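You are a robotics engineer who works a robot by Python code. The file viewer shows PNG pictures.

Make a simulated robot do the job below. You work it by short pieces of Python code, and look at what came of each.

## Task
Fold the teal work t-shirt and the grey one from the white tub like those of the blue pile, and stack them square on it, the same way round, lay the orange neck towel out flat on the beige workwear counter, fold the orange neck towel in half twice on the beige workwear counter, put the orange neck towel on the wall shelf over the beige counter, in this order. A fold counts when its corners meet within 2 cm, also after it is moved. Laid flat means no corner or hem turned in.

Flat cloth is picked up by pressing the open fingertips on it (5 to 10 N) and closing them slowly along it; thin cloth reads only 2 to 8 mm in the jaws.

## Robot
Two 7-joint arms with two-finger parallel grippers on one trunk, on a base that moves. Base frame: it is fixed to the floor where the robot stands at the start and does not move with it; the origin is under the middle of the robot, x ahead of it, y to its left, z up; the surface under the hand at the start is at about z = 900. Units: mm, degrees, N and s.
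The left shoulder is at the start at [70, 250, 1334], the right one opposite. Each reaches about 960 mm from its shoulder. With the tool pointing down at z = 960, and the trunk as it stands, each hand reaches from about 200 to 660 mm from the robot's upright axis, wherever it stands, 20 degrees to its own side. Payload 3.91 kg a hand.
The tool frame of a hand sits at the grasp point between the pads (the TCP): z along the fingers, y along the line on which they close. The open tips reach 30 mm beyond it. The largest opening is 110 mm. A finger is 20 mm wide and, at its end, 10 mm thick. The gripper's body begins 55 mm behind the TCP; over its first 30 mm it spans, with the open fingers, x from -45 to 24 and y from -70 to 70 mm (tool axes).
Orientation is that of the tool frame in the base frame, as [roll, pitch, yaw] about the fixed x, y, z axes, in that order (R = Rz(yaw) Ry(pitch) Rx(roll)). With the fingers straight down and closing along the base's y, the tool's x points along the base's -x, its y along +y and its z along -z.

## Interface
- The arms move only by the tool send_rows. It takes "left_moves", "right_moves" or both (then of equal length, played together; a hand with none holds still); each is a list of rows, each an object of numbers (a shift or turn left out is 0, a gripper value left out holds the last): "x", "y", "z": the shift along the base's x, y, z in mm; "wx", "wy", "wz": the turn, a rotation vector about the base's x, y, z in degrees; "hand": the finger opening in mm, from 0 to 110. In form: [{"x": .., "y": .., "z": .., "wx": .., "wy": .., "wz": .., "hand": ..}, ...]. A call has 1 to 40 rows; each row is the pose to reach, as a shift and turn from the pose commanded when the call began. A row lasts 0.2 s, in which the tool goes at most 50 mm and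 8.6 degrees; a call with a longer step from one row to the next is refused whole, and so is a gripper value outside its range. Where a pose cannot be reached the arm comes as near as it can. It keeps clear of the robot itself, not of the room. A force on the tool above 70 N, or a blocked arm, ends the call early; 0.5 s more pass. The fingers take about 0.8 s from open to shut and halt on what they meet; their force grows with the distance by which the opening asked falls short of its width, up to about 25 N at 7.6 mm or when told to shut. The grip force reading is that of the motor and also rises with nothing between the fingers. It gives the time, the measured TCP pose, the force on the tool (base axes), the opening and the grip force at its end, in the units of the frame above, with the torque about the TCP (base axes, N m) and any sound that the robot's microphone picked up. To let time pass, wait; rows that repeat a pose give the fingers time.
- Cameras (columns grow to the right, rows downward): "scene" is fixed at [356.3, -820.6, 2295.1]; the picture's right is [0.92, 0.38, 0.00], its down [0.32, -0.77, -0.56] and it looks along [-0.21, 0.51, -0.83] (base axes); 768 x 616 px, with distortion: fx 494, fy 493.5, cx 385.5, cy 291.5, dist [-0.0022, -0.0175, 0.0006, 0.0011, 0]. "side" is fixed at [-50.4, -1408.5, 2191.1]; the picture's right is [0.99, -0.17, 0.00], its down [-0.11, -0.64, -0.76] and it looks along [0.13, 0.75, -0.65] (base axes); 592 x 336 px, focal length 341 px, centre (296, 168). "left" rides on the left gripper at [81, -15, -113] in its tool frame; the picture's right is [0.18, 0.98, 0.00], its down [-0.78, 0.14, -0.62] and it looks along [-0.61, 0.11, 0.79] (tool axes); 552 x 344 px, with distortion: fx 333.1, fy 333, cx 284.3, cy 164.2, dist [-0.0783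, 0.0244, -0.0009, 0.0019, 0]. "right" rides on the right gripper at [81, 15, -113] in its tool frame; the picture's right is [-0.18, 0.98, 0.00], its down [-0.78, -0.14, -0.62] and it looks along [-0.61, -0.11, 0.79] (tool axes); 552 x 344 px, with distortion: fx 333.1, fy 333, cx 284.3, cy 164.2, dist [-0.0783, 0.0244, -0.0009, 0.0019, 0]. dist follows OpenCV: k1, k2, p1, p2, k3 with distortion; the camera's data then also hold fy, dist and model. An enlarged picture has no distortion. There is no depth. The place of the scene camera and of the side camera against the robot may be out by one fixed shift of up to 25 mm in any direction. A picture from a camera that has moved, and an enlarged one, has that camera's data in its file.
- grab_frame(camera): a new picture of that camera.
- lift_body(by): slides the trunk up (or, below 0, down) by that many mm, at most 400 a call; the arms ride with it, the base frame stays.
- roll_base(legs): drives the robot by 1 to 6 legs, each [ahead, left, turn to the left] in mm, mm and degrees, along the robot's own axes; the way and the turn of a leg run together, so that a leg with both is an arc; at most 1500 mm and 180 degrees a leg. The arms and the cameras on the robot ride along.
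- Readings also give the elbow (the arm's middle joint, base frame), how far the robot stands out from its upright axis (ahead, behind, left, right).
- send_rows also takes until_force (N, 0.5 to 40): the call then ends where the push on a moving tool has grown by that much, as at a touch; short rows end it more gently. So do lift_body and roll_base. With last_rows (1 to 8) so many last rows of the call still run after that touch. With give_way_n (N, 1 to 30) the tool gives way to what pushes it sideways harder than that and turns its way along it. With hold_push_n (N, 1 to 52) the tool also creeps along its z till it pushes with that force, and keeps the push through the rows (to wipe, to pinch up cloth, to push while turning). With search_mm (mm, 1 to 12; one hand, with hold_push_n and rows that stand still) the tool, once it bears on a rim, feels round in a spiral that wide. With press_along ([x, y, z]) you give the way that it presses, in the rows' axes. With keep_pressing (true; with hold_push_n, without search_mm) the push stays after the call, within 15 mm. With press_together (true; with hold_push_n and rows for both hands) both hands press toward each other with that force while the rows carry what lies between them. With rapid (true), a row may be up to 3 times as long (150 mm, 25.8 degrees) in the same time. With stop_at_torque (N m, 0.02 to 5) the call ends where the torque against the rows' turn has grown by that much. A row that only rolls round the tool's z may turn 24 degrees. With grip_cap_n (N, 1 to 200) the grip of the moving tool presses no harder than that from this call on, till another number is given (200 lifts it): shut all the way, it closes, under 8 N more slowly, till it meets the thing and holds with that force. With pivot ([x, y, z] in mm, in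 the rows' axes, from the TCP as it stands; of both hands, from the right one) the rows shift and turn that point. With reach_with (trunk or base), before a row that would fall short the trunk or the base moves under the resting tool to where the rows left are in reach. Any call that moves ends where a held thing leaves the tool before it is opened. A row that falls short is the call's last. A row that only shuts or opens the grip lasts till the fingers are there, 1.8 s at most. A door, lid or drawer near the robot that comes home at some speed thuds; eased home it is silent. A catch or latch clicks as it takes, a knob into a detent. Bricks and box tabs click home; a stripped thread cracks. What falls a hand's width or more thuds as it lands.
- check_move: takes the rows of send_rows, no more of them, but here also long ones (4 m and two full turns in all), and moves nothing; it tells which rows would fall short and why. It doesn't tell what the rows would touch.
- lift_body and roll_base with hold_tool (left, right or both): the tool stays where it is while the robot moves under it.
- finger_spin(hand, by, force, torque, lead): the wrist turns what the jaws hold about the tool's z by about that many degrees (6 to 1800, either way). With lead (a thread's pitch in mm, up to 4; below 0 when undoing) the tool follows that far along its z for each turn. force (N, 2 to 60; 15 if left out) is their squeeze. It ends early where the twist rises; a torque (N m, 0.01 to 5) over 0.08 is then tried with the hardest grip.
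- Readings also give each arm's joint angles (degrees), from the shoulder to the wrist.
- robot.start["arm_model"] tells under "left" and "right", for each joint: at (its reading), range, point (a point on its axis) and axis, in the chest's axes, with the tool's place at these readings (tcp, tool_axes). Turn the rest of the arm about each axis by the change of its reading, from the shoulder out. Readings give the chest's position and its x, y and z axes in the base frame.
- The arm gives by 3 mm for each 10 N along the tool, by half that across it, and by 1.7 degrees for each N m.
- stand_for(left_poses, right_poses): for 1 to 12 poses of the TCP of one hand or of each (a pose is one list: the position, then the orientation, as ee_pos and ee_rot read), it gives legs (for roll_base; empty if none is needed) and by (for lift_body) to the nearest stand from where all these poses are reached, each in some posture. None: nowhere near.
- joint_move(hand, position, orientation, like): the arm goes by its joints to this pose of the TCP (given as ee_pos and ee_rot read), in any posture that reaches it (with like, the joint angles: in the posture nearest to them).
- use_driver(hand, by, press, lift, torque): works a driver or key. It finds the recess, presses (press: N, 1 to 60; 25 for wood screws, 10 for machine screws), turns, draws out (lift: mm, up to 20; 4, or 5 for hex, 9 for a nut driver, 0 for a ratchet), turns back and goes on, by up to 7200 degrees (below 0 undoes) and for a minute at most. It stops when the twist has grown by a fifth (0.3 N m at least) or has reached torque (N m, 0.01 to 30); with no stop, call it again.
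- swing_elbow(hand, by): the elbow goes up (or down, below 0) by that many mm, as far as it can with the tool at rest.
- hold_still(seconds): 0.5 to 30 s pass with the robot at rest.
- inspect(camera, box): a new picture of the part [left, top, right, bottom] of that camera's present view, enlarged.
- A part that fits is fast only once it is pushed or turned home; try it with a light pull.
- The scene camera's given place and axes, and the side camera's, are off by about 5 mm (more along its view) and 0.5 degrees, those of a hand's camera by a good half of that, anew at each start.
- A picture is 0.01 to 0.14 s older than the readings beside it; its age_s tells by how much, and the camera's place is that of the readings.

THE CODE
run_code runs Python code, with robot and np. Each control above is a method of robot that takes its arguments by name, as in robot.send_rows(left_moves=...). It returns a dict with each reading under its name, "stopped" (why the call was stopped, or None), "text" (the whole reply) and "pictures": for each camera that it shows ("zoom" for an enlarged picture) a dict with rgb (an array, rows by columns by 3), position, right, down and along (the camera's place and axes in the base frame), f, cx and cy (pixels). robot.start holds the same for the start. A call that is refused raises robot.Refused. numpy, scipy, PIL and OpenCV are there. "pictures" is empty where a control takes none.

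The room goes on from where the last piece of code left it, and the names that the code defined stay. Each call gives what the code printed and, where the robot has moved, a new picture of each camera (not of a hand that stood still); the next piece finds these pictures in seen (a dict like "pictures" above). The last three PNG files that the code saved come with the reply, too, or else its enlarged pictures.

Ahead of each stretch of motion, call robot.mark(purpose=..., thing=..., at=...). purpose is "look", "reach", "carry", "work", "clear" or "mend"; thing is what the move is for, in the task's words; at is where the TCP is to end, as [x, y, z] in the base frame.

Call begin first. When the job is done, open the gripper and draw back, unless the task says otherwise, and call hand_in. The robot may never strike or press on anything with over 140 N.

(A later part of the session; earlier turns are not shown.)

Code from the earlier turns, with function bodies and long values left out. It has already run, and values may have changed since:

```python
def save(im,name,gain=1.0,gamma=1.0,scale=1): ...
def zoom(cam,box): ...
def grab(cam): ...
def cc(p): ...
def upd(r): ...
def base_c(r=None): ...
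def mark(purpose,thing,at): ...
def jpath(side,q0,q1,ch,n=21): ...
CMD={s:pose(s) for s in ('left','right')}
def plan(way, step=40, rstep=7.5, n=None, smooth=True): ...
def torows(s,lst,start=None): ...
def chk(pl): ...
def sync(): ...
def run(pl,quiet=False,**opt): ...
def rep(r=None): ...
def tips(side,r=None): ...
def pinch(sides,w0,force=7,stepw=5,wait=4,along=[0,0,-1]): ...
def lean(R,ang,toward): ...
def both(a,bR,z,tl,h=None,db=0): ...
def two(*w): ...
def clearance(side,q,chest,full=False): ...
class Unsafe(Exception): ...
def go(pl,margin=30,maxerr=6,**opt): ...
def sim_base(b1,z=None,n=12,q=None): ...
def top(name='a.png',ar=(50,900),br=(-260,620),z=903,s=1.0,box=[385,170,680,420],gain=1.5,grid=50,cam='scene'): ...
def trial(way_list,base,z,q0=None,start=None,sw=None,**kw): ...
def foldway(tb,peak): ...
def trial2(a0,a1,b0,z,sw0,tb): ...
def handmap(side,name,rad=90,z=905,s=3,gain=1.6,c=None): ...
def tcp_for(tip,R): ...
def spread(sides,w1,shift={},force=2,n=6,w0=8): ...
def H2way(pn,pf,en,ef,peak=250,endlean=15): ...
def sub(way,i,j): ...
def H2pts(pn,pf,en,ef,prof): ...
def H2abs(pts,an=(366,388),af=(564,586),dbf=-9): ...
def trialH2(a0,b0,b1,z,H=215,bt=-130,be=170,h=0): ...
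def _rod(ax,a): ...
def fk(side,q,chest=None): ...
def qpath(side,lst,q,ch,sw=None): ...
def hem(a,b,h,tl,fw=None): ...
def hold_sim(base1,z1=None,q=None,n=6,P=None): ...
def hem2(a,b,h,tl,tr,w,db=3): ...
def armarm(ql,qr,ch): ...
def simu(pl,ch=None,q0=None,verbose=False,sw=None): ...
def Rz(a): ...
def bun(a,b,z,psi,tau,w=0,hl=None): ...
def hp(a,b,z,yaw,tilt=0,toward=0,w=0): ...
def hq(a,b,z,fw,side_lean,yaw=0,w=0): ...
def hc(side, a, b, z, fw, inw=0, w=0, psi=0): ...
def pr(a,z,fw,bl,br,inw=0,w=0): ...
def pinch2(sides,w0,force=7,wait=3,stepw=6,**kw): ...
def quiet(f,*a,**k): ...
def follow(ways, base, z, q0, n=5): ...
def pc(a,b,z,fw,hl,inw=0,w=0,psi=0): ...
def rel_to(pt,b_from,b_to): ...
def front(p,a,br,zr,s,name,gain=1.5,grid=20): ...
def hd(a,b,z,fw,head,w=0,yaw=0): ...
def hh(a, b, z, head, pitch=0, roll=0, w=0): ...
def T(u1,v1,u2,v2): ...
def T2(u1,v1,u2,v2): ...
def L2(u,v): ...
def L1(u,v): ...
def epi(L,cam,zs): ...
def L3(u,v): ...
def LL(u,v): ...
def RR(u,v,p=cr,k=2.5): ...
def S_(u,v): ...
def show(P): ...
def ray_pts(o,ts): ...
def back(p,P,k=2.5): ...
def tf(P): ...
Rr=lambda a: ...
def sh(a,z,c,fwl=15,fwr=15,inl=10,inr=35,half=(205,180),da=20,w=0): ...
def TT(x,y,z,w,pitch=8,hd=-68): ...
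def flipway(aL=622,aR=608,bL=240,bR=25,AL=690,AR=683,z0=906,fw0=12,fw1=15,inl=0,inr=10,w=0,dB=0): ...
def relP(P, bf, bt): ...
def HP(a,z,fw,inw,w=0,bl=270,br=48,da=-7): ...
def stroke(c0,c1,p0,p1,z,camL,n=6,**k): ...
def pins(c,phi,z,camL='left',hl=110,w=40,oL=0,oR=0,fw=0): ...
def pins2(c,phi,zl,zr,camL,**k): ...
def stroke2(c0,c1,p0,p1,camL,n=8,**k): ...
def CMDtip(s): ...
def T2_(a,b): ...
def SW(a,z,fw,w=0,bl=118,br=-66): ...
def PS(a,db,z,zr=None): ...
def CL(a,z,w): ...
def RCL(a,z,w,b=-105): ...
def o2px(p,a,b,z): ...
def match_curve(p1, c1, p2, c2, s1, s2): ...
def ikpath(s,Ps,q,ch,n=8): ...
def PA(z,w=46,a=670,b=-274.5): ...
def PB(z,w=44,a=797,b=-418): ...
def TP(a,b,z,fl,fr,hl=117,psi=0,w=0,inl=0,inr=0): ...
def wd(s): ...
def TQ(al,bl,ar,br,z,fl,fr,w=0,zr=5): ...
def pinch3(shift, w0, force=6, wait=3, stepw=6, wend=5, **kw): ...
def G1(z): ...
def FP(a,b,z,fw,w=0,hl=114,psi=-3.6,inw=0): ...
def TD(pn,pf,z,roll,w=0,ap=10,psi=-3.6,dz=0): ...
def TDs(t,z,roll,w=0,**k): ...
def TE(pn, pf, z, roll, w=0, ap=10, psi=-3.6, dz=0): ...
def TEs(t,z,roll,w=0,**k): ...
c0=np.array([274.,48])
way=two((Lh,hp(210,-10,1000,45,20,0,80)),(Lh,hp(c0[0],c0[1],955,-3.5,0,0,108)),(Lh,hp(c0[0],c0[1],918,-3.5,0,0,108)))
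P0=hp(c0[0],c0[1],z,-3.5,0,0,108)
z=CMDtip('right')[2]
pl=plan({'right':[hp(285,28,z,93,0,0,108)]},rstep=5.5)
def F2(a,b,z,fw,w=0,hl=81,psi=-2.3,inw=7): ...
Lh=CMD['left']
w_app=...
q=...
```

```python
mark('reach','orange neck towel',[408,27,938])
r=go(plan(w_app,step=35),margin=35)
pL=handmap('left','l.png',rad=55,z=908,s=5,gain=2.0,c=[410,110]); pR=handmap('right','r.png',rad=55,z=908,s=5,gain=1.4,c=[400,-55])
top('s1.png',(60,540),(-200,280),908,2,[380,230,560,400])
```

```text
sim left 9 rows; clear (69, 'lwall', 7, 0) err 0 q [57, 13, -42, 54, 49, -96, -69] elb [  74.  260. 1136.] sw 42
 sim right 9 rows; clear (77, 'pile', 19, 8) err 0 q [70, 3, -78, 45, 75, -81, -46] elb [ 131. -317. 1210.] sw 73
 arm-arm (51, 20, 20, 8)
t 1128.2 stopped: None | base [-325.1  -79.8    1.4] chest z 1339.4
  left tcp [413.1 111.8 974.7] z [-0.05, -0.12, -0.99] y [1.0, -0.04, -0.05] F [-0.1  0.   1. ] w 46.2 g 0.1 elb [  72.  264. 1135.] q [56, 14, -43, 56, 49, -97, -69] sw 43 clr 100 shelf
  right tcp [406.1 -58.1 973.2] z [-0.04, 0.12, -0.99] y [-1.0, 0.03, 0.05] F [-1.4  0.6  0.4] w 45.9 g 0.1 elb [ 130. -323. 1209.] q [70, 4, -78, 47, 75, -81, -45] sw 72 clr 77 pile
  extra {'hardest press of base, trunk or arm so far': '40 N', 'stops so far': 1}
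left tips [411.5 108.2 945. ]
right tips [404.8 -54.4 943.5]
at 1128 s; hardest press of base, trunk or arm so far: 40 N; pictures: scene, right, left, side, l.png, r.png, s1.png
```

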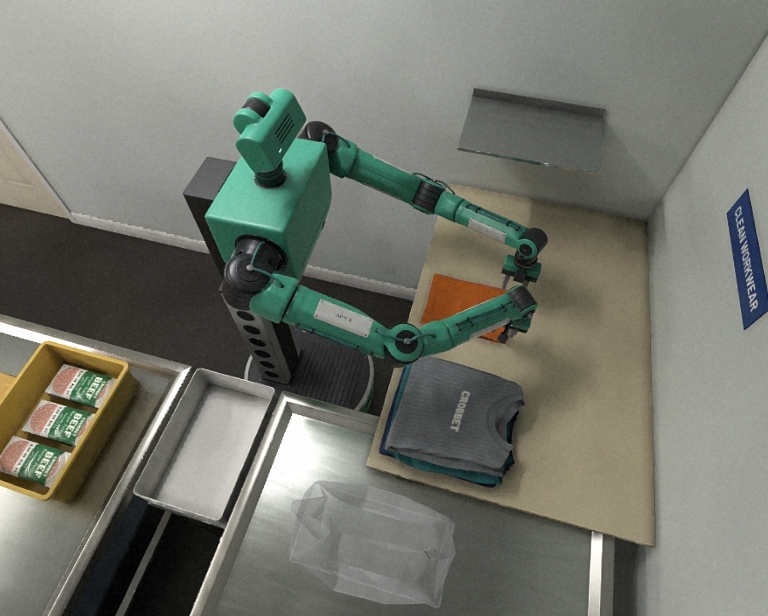

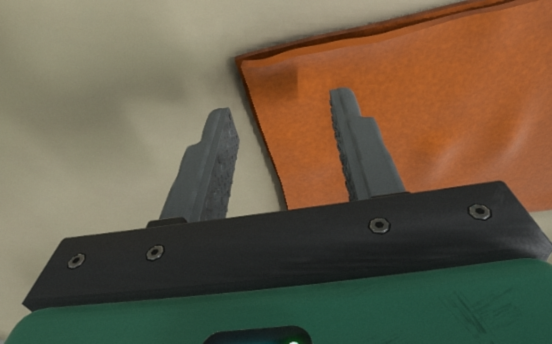

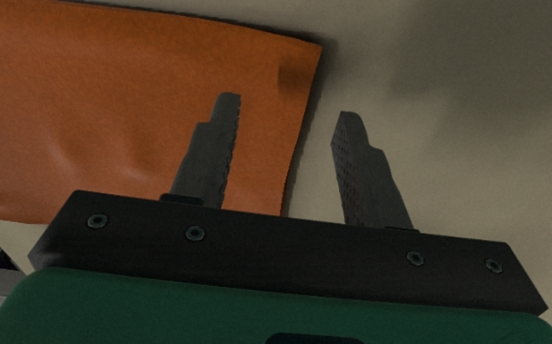

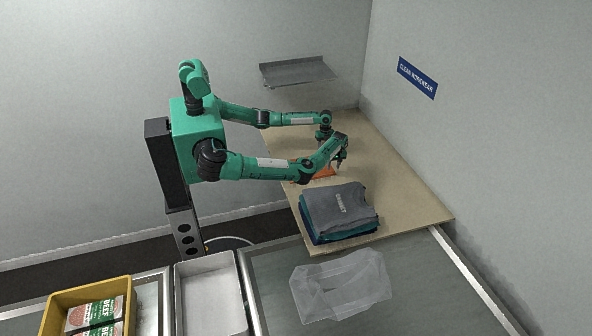

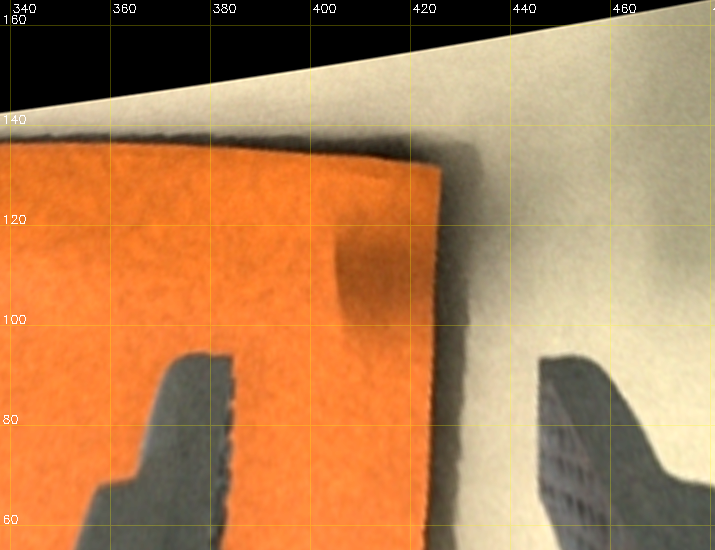

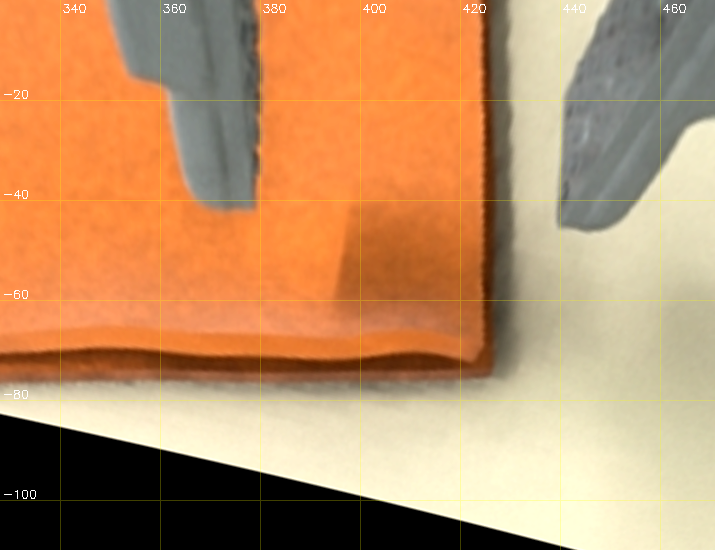

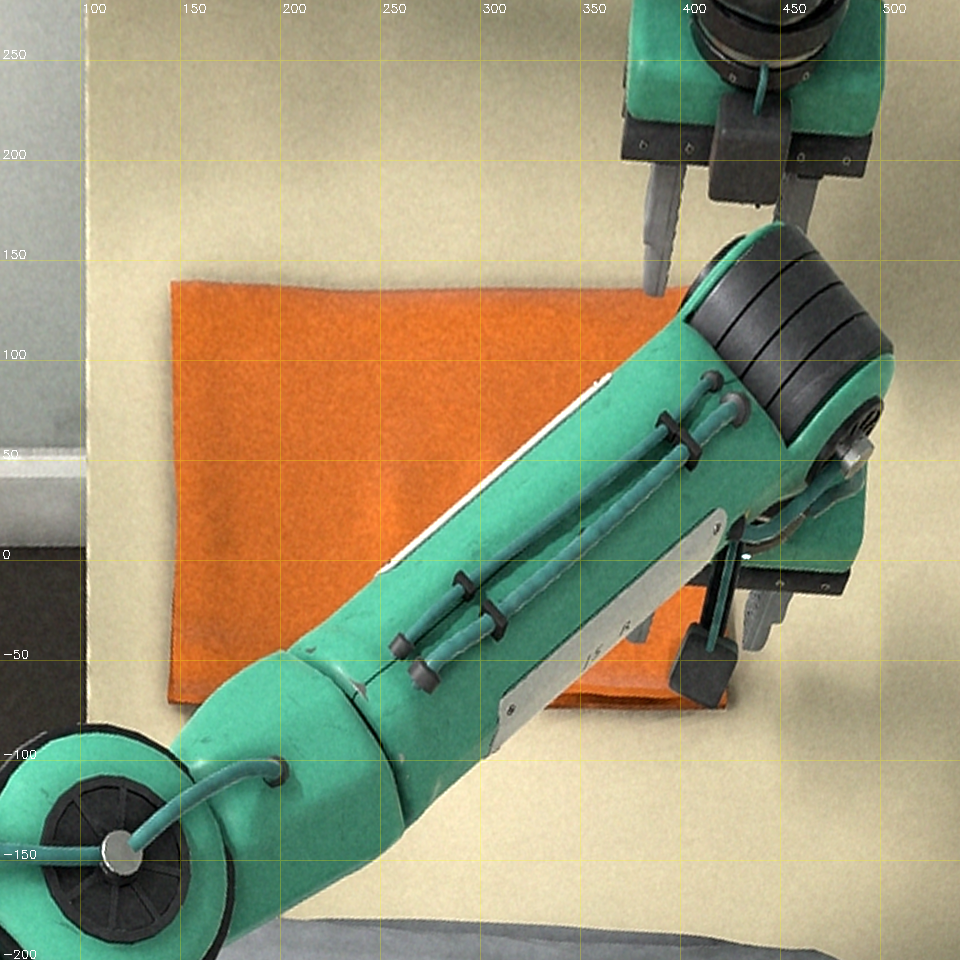

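```python
def F2(a,b,z,fw,w=0,hl=80.5,psi=-0.5,inw=5): return pc(a,b,z,fw,hl,inw,w,psi)
def G2(z):
    L,R_=F2(411,29.5,z,-6.5,46); R2=F2(411,29.5,z+2,-6.5,46)[1]; return (L,R2)
r=go(plan(two(G2(918)),step=15),margin=30,quiet=True)
r=go(plan(two(G2(901)),step=6),margin=30,until_force=2.5,quiet=True); print(tips('left'),tips('right'))
d=np.array([-1.,0,0])
r=pinch3({'left':d,'right':d},46,force=6,wait=4,wend=9,grip_cap_n=25)
print(tips('left'),tips('right'))
zl=cc(zoom('left',[180,30,400,190])); save(zl,'l.png',gain=2.2,scale=1.5)
zr=cc(zoom('right',[170,30,390,190])); save(zr,'r.png',gain=1.5,scale=1.5)
```

```text
sim left 2 rows; clear (78, 'counter', 17, 1) err 0 q [58, 11, -44, 46, 48, -96, -70] elb [  84.  242. 1141.] sw 43
 sim right 2 rows; clear (66, 'pile', 19, 1) err 0 q [71, -4, -78, 30, 77, -82, -55] elb [ 129. -267. 1211.] sw 72
 arm-arm (40, 20, 20, 1)
 sim left 3 rows; clear (61, 'counter', 17, 2) err 0 q [57, 10, -44, 44, 48, -94, -71] elb [  83.  238. 1138.] sw 43
 sim right 3 rows; clear (56, 'pile', 19, 2) err 0 q [70, -6, -78, 27, 76, -81, -57] elb [ 126. -257. 1205.] sw 71
 arm-arm (39, 20, 20, 0)
[411.7 109.7 904.8] [410.4 -50.7 906.7]
t 1134.0 stopped: None | base [-325.   -79.8    1.4] chest z 1339.5
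  left tcp [396.7 112.1 935.1] z [-0.12, -0.08, -0.99] y [0.99, -0.01, -0.11] F [1.4 0.4 6.2] w 10.7 g 23.6 elb [  66.  256. 1123.] q [54, 13, -44, 52, 48, -97, -68] sw 43 clr 68 counter
  right tcp [395.1 -53.  937.1] z [-0.12, 0.09, -0.99] y [-0.99, 0.01, 0.12] F [0.7 0.8 6.5] w 8.1 g 19.1 elb [ 124. -294. 1195.] q [68, -1, -78, 39, 75, -82, -50] sw 71 clr 60 pile
  extra {'left_mean force': [1.04, 0.21, 6.42], 'right_mean force': [0.33, 0.59, 6.62], 'hardest press of base, trunk or arm so far': '40 N', 'stops so far': 1}
[393.2 109.6 905.4] [391.6 -50.3 907.4]
at 1134 s; hardest press of base, trunk or arm so far: 40 N; pictures: scene, right, left, side, l.png, r.png
```

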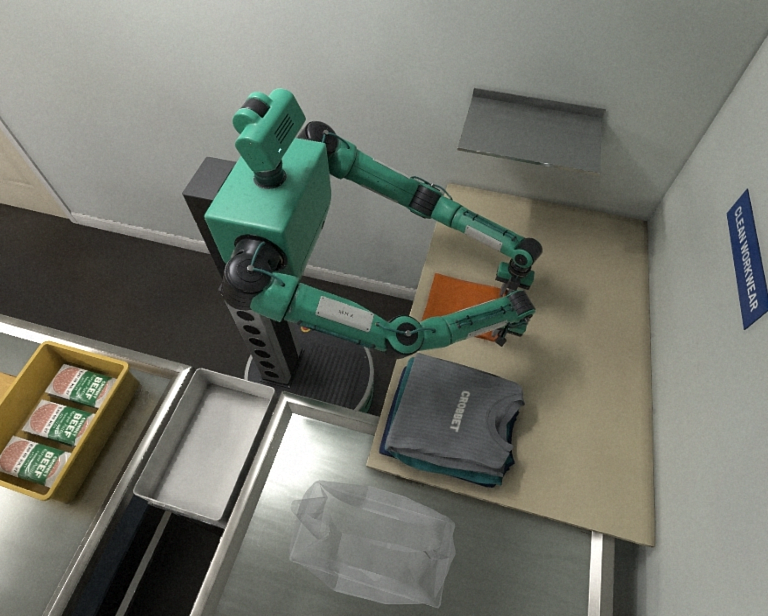

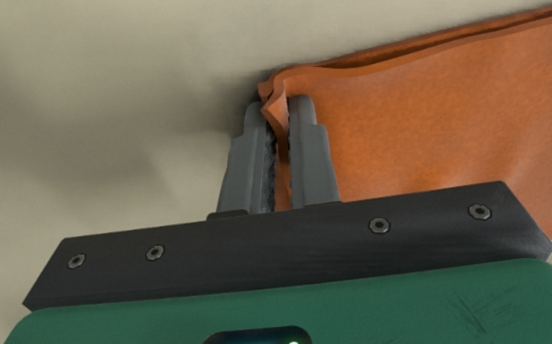

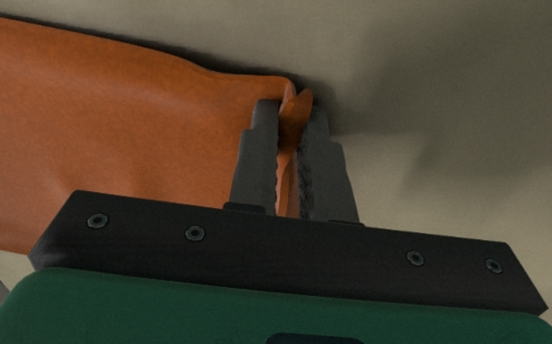

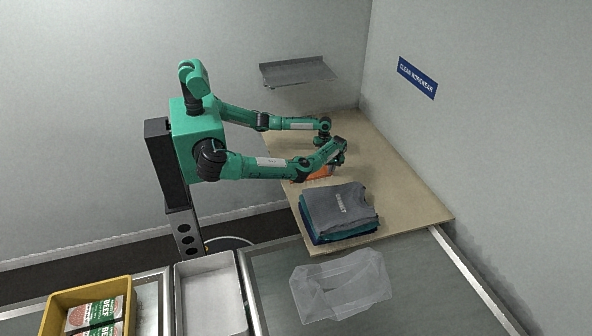

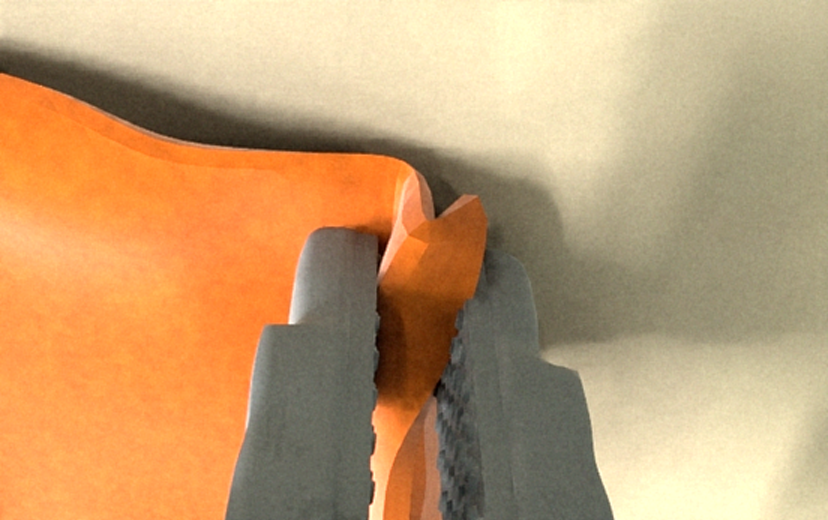

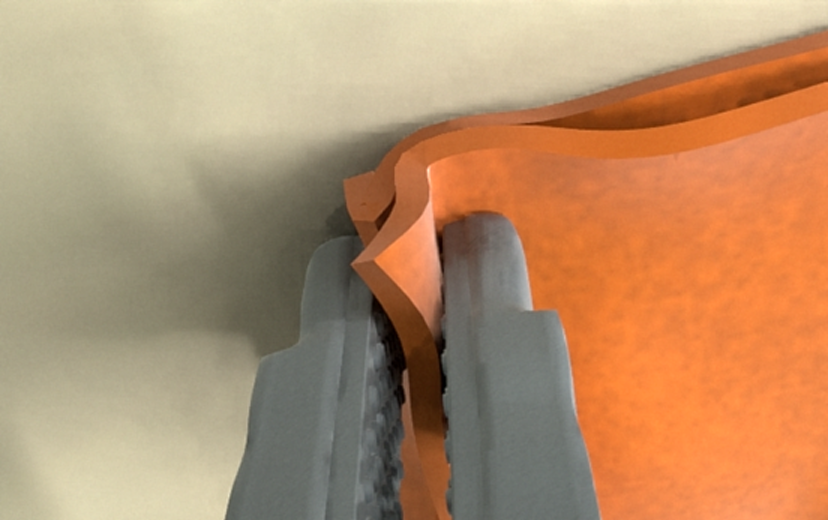

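```python
mark('work','orange neck towel',[148,31,945])
def F2(a,b,z,fw,w=0,hl=80,psi=-0.5,inw=5): return pc(a,b,z,fw,hl,inw,w,psi)
r=go(plan(two(F2(391,29.7,920,-5),F2(380,30,948,0),F2(345,30,985,10),F2(295,31,998,20)),step=18),margin=30,grip_cap_n=25)
zl=cc(grab('left')); save(zl,'l.png',gain=2.0,scale=1.6)
zr=cc(grab('right')); save(zr,'r.png',gain=1.4,scale=1.6)
top('s1.png',(60,540),(-200,280),908,2,[380,230,560,400])
```

```text
sim left 9 rows; clear (84, 'counter', 17, 0) err 0 q [38, 30, -40, 105, 39, -95, -48] elb [ -32.  367. 1071.] sw 47
 sim right 9 rows; clear (68, 'pile', 19, 0) err 0 q [69, 18, -84, 95, 52, -82, -12] elb [ 118. -424. 1205.] sw 76
 arm-arm (39, 20, 20, 0)
t 1136.4 stopped: None | base [-325.   -79.8    1.4] chest z 1340.5
  left tcp [ 285.9  113.3 1023. ] z [0.34, -0.09, -0.94] y [0.94, -0.0, 0.34] F [-0.  -0.1  0.2] w 9.2 g 20.6 elb [ -36.  366. 1072.] q [38, 30, -40, 106, 39, -95, -48] sw 46 clr 116 shelf
  right tcp [ 284.1  -52.6 1023.2] z [0.34, 0.08, -0.94] y [-0.94, 0.01, -0.34] F [-1.5  0.4  0.3] w 6.7 g 15.9 elb [ 114. -425. 1202.] q [69, 18, -84, 96, 51, -82, -12] sw 76 clr 117 pile
  extra {'hardest press of base, trunk or arm so far': '40 N', 'stops so far': 1}
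at 1137 s; hardest press of base, trunk or arm so far: 40 N; pictures: scene, right, left, side, l.png, r.png, s1.png
```

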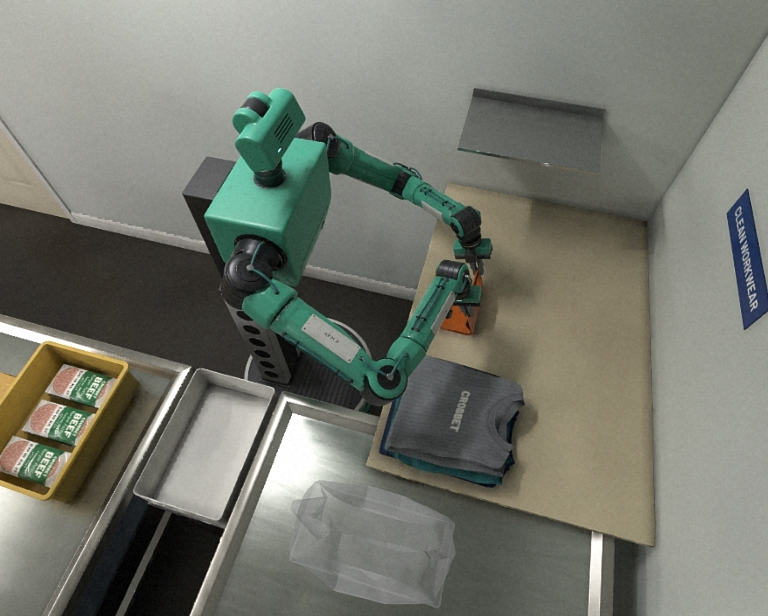

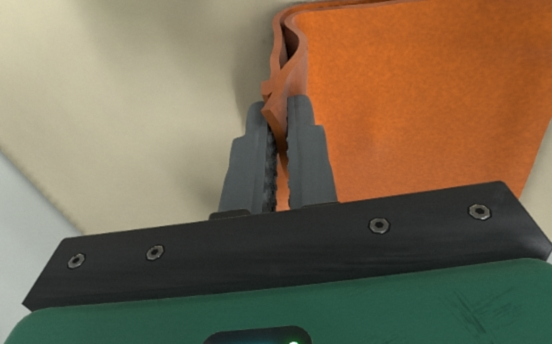

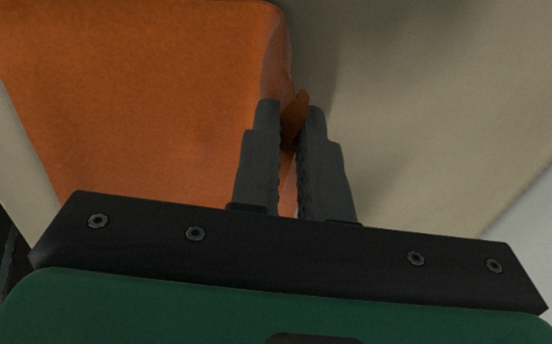

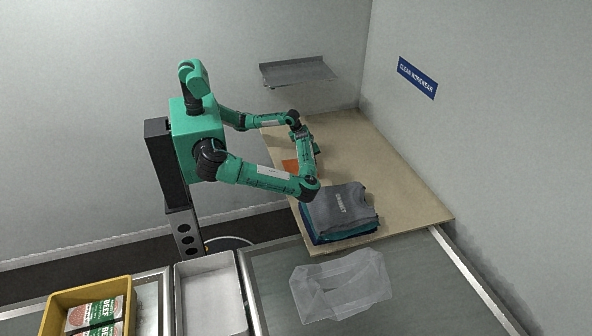

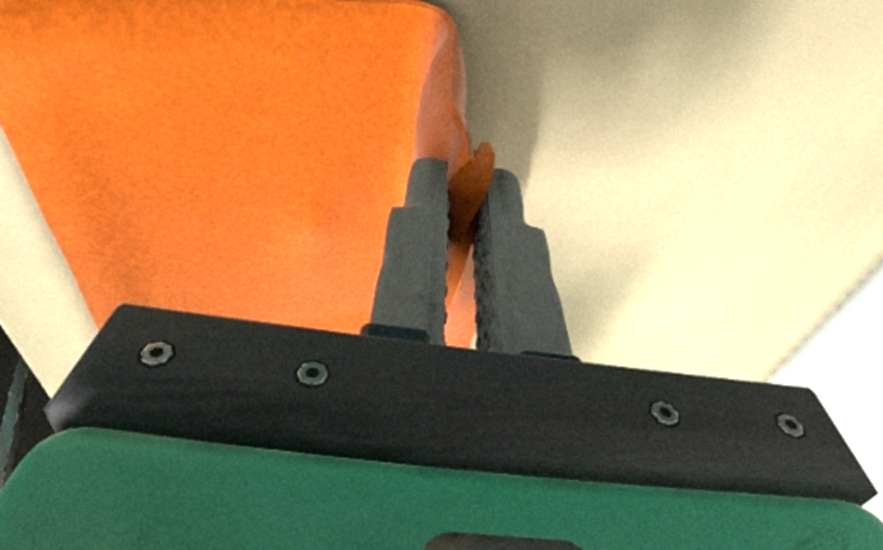

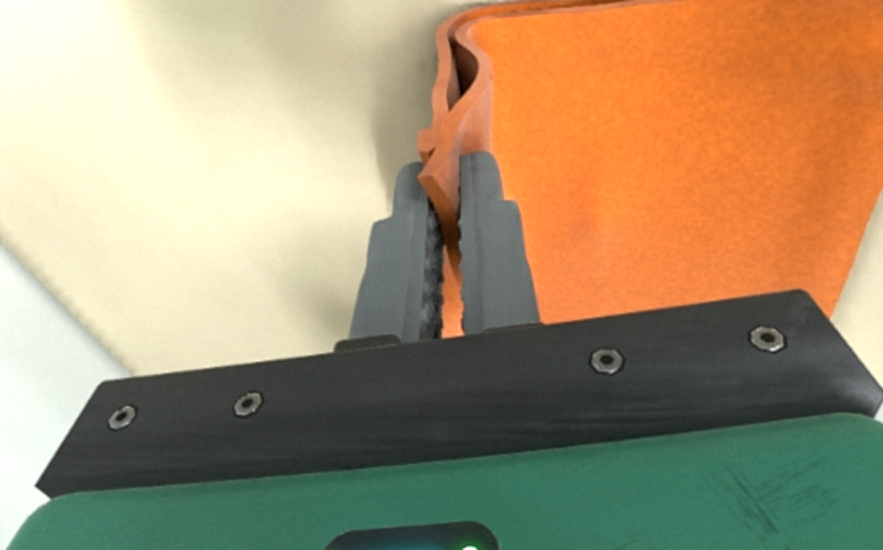

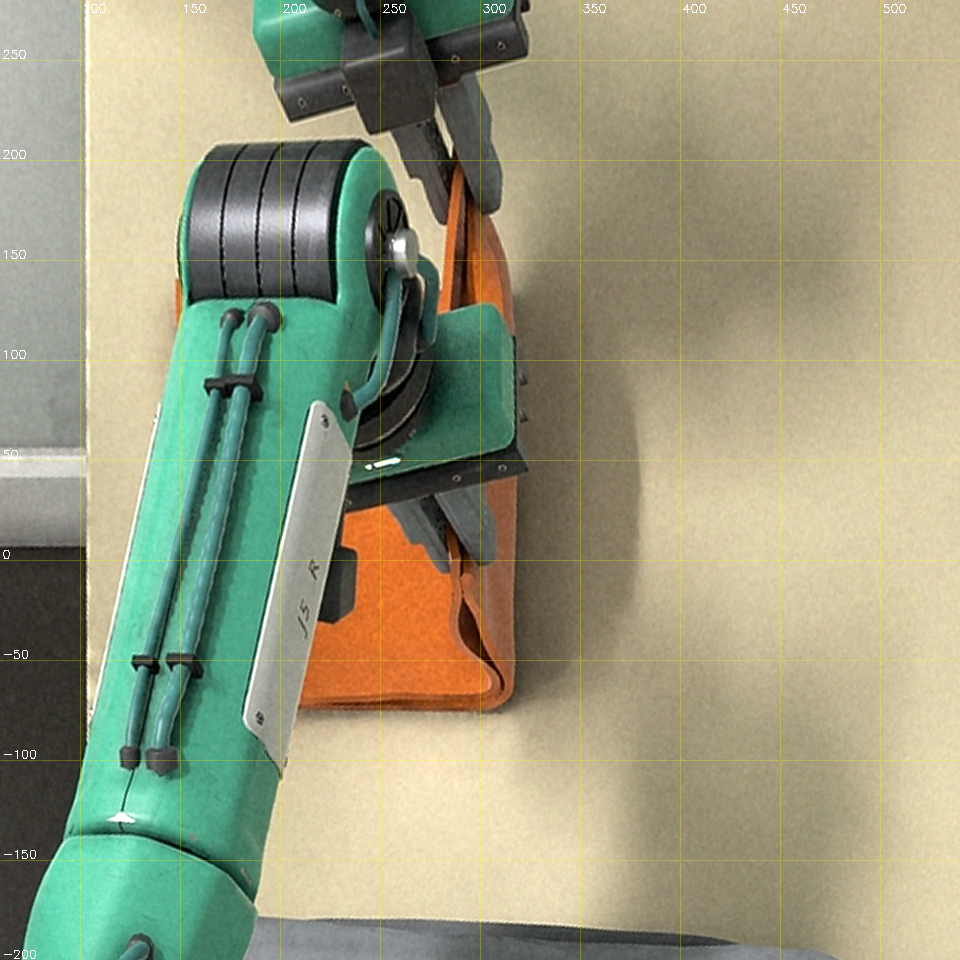

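```python
r=go(plan(two(F2(240,31.3,975,34),F2(195,31.7,945,45),F2(171,32,928,50)),step=18),margin=15)
print(tips('left'),tips('right'))
zl=cc(zoom('left',[150,0,430,200])); save(zl,'l.png',gain=2.0,scale=1.6)
zr=cc(zoom('right',[130,0,410,200])); save(zr,'r.png',gain=1.5,scale=1.6)
top('s1.png',(80,380),(-130,190),912,3,[400,250,510,360])
```

```text
sim left 9 rows; clear (36, 'counter', 18, 8) err 0 q [6, 41, -45, 127, -6, -65, -32] elb [-216.  429. 1035.] sw 51
 sim right 9 rows; clear (37, 'counter', 17, 8) err 0 q [57, 18, -104, 114, 1, -92, 15] elb [  78. -424. 1126.] sw 75
 arm-arm (39, 20, 20, 0)
t 1139.2 stopped: None | base [-325.1  -79.8    1.4] chest z 1340.3
  left tcp [148.1 115.8 947.6] z [0.76, -0.1, -0.64] y [0.64, -0.01, 0.77] F [-0.7 -0.2  0.8] w 8.9 g 19.4 elb [-219.  430. 1037.] q [6, 42, -45, 128, -6, -65, -32] sw 51 clr 39 counter
  right tcp [146.6 -49.8 947.8] z [0.76, 0.08, -0.64] y [-0.64, 0.01, -0.77] F [-1.2 -0.1  0.8] w 6.7 g 15.8 elb [  76. -424. 1127.] q [57, 18, -104, 115, 1, -92, 15] sw 75 clr 40 counter
  extra {'hardest press of base, trunk or arm so far': '40 N', 'stops so far': 1}
[171.  112.8 928.4] [169.5 -47.4 928.6]
at 1139 s; hardest press of base, trunk or arm so far: 40 N; pictures: scene, right, left, side, l.png, r.png, s1.png
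```

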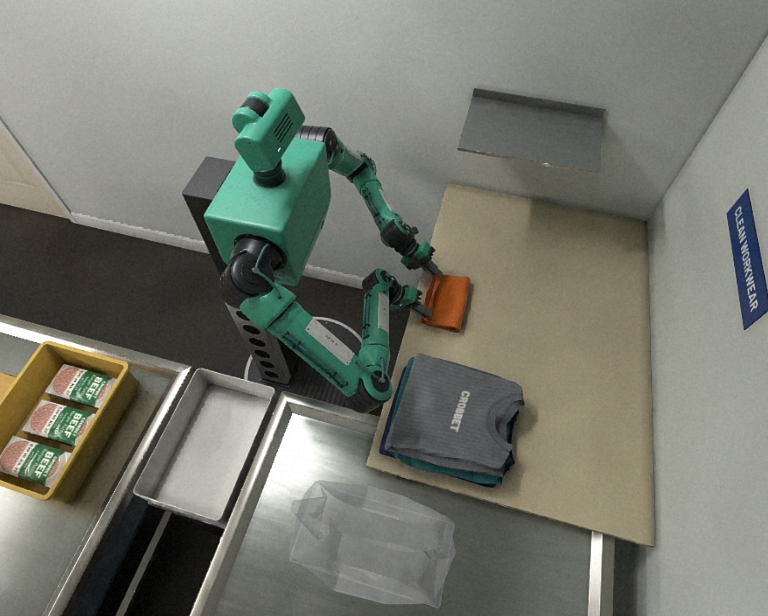

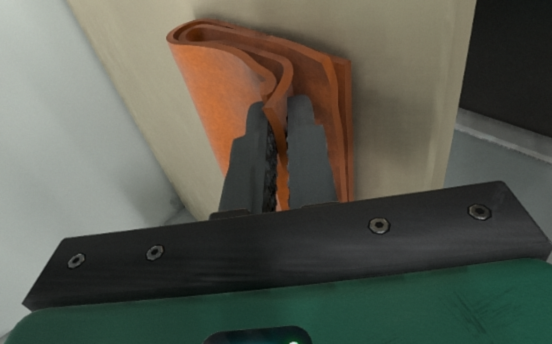

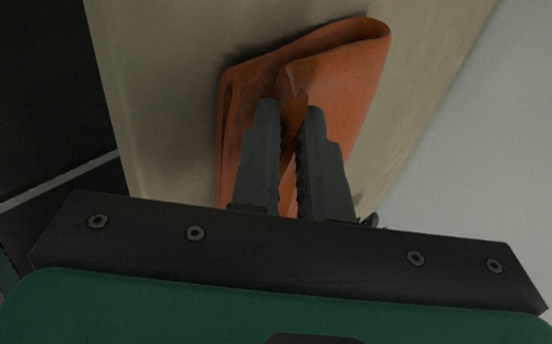

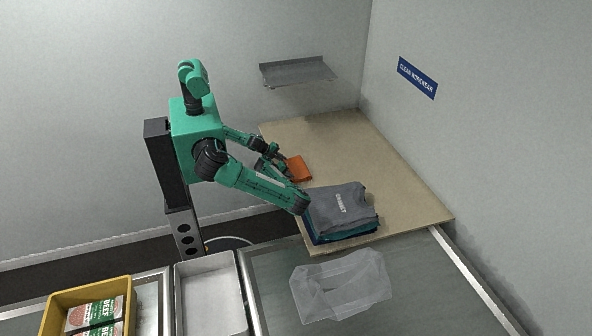

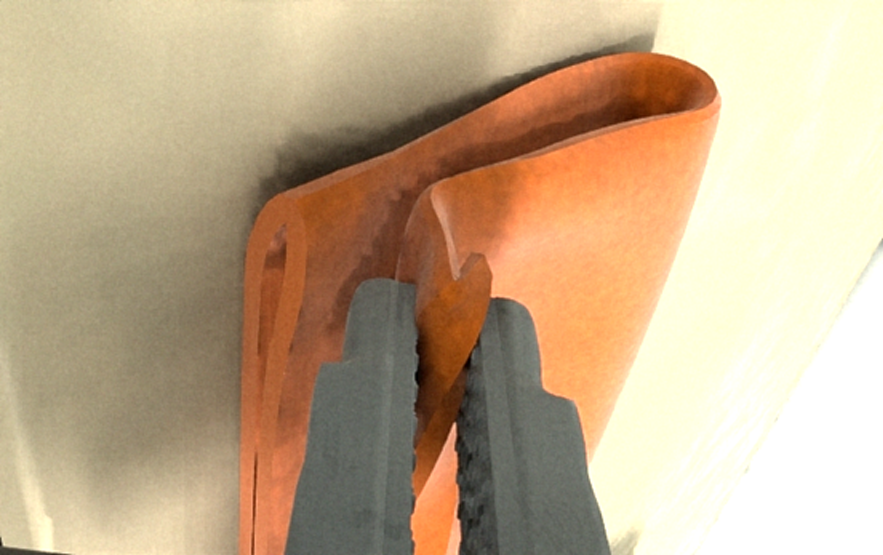

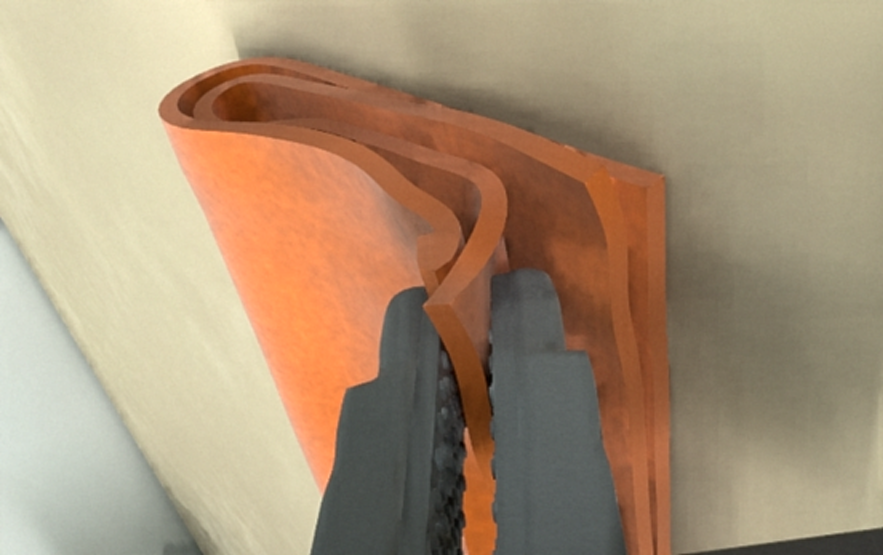

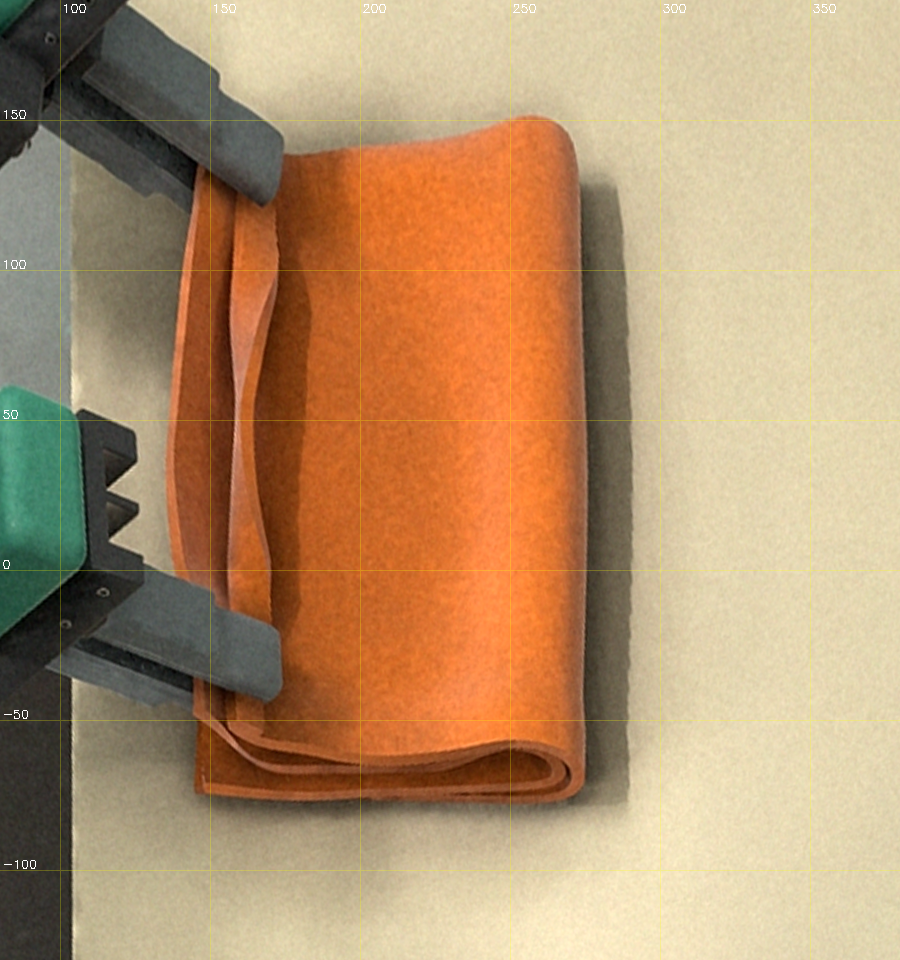

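```python
r=go(plan(two(F2(178,31,923,50,hl=80.5)),step=6),margin=12,quiet=True)
mark('clear','orange neck towel',[105,31,990])
seq=[F2(180,31,926,50,16),F2(181,31,930,50,26),F2(174,31,932,50,26),F2(163,31,936,50,26),F2(150,31,941,50,26),F2(138,31,948,50,26),F2(128,31,960,50,26),F2(122,31,975,48,26)]
r=go(two(*seq),margin=12)
r=upd(robot.hold_still(seconds=1.0)); sync()
zl=cc(zoom('left',[200,0,480,200])); save(zl,'l.png',gain=2.0,scale=1.6)
zr=cc(zoom('right',[100,0,380,200])); save(zr,'r.png',gain=1.5,scale=1.6)
top('s1.png',(80,380),(-130,190),912,3,[400,250,510,360])
```

```text
sim left 2 rows; clear (28, 'counter', 18, 1) err 0 q [7, 41, -46, 125, -6, -64, -32] elb [-213.  426. 1032.] sw 50
 sim right 2 rows; clear (29, 'counter', 17, 1) err 0 q [57, 18, -104, 113, 2, -90, 15] elb [  77. -426. 1128.] sw 76
 arm-arm (40, 20, 20, 0)
 sim left 8 rows; clear (30, 'counter', 18, 0) err 0 q [5, 44, -45, 138, -4, -75, -32] elb [-228.  442. 1044.] sw 50
 sim right 8 rows; clear (31, 'counter', 17, 0) err 0 q [57, 17, -102, 124, 5, -102, 14] elb [  79. -417. 1129.] sw 72
 arm-arm (39, 20, 20, 0)
t 1142.6 stopped: None | base [-325.1  -79.8    1.4] chest z 1339.7
  left tcp [100.  113.5 994.9] z [0.74, -0.09, -0.66] y [0.66, -0.01, 0.75] F [-0.3  0.1  0.9] w 25.9 g 0.0 elb [-230.  440. 1044.] q [4, 44, -45, 139, -5, -75, -32] sw 50 clr 89 lwall
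  right tcp [100.6 -51.5 993.7] z [0.74, 0.08, -0.67] y [-0.67, 0.0, -0.74] F [-1.  -0.3  0.7] w 25.5 g 0.1 elb [  79. -418. 1128.] q [57, 17, -102, 124, 5, -102, 14] sw 72 clr 75 pile
  extra {'hardest press of base, trunk or arm so far': '40 N', 'stops so far': 1}
at 1144 s; hardest press of base, trunk or arm so far: 40 N; pictures: scene, right, left, side, l.png, r.png, s1.png
```

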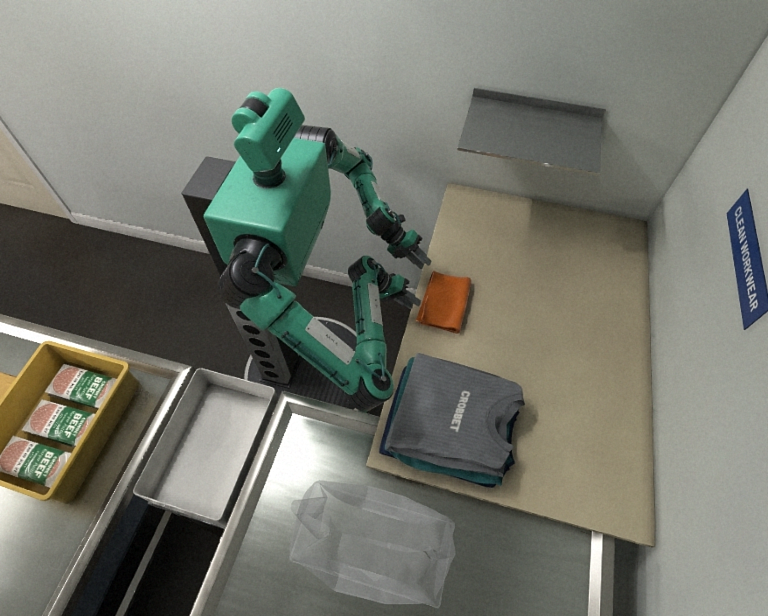

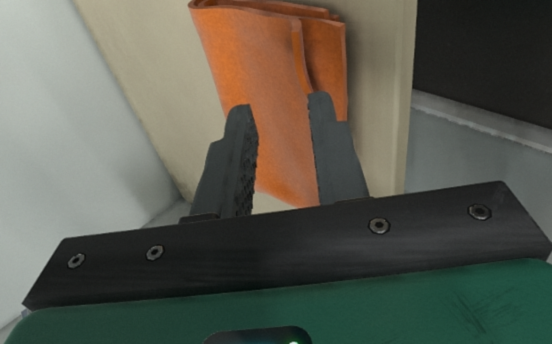

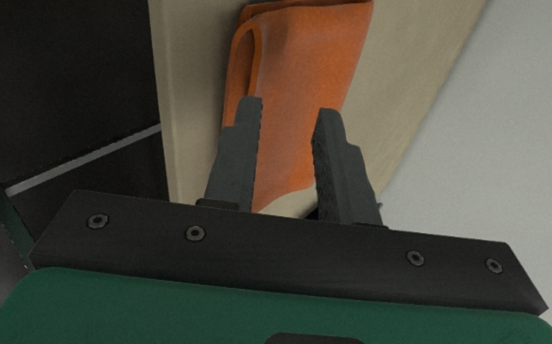

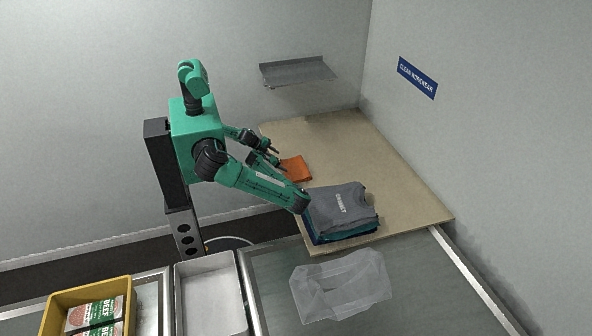

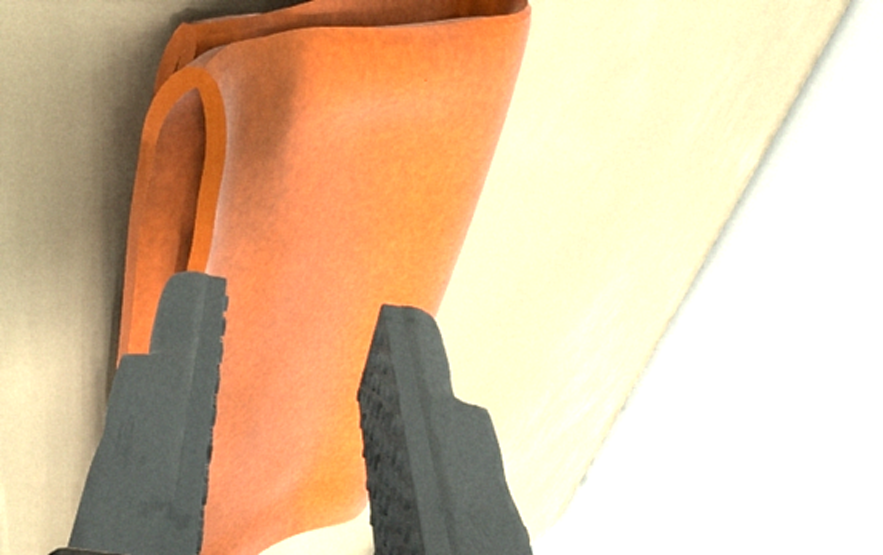

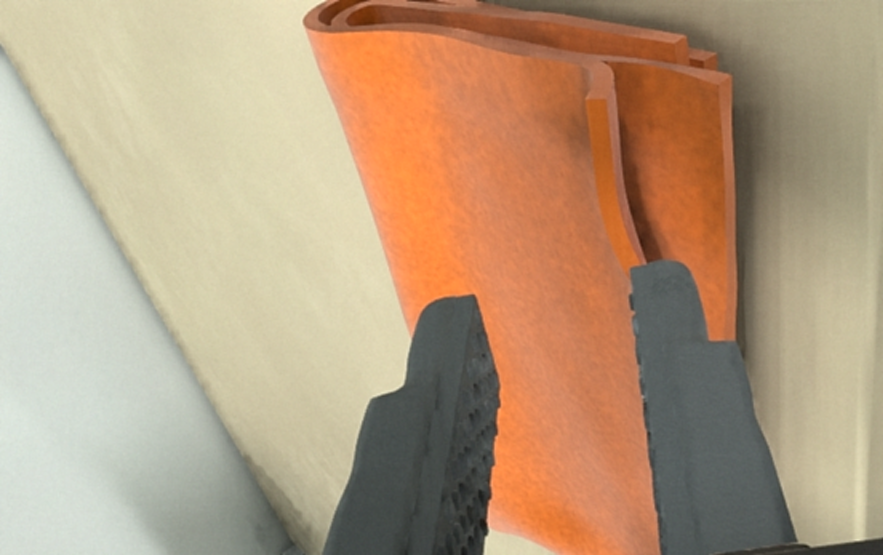

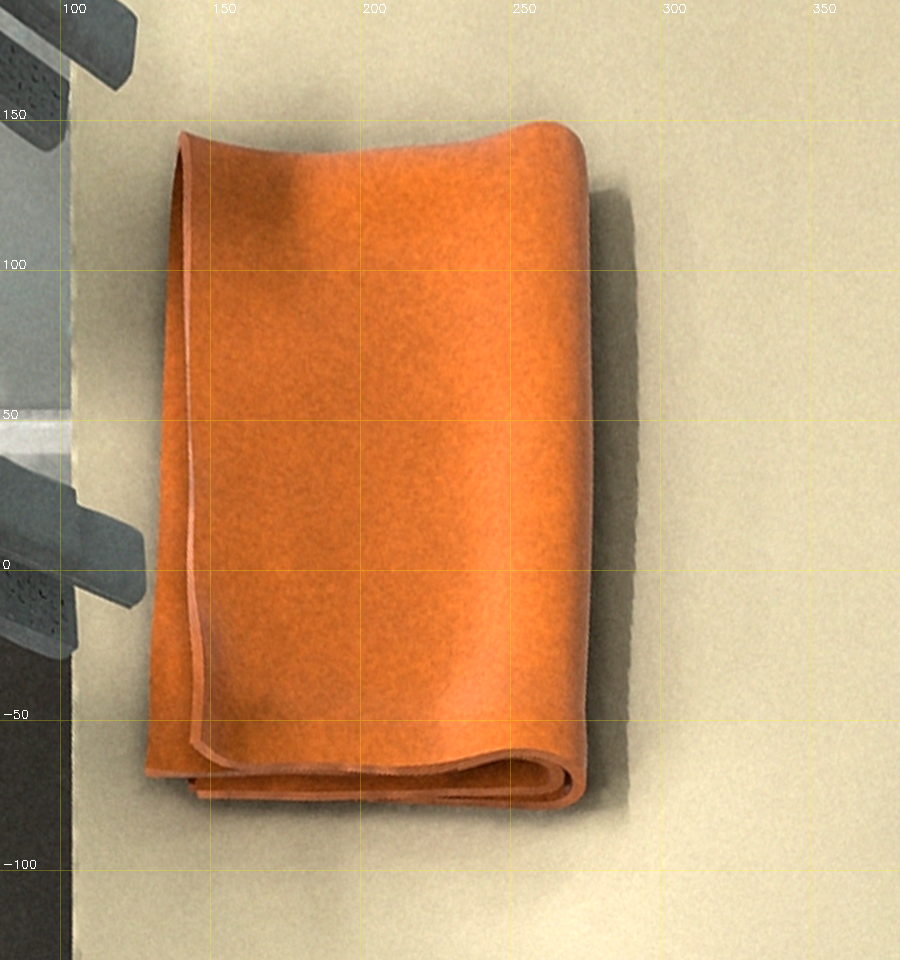

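```python
zs=cc(zoom('scene',[408,305,448,337])); save(zs,'s.png',gain=1.6,scale=1.3)
zr=cc(zoom('right',[270,0,370,70])); save(zr,'r.png',gain=1.5,scale=1.8)
zd=cc(zoom('side',[280,160,320,186])); save(zd,'s2.png',gain=1.5,scale=1.8)
```

```text
at 1144 s; hardest press of base, trunk or arm so far: 40 N; pictures: s.png, r.png, s2.png
```

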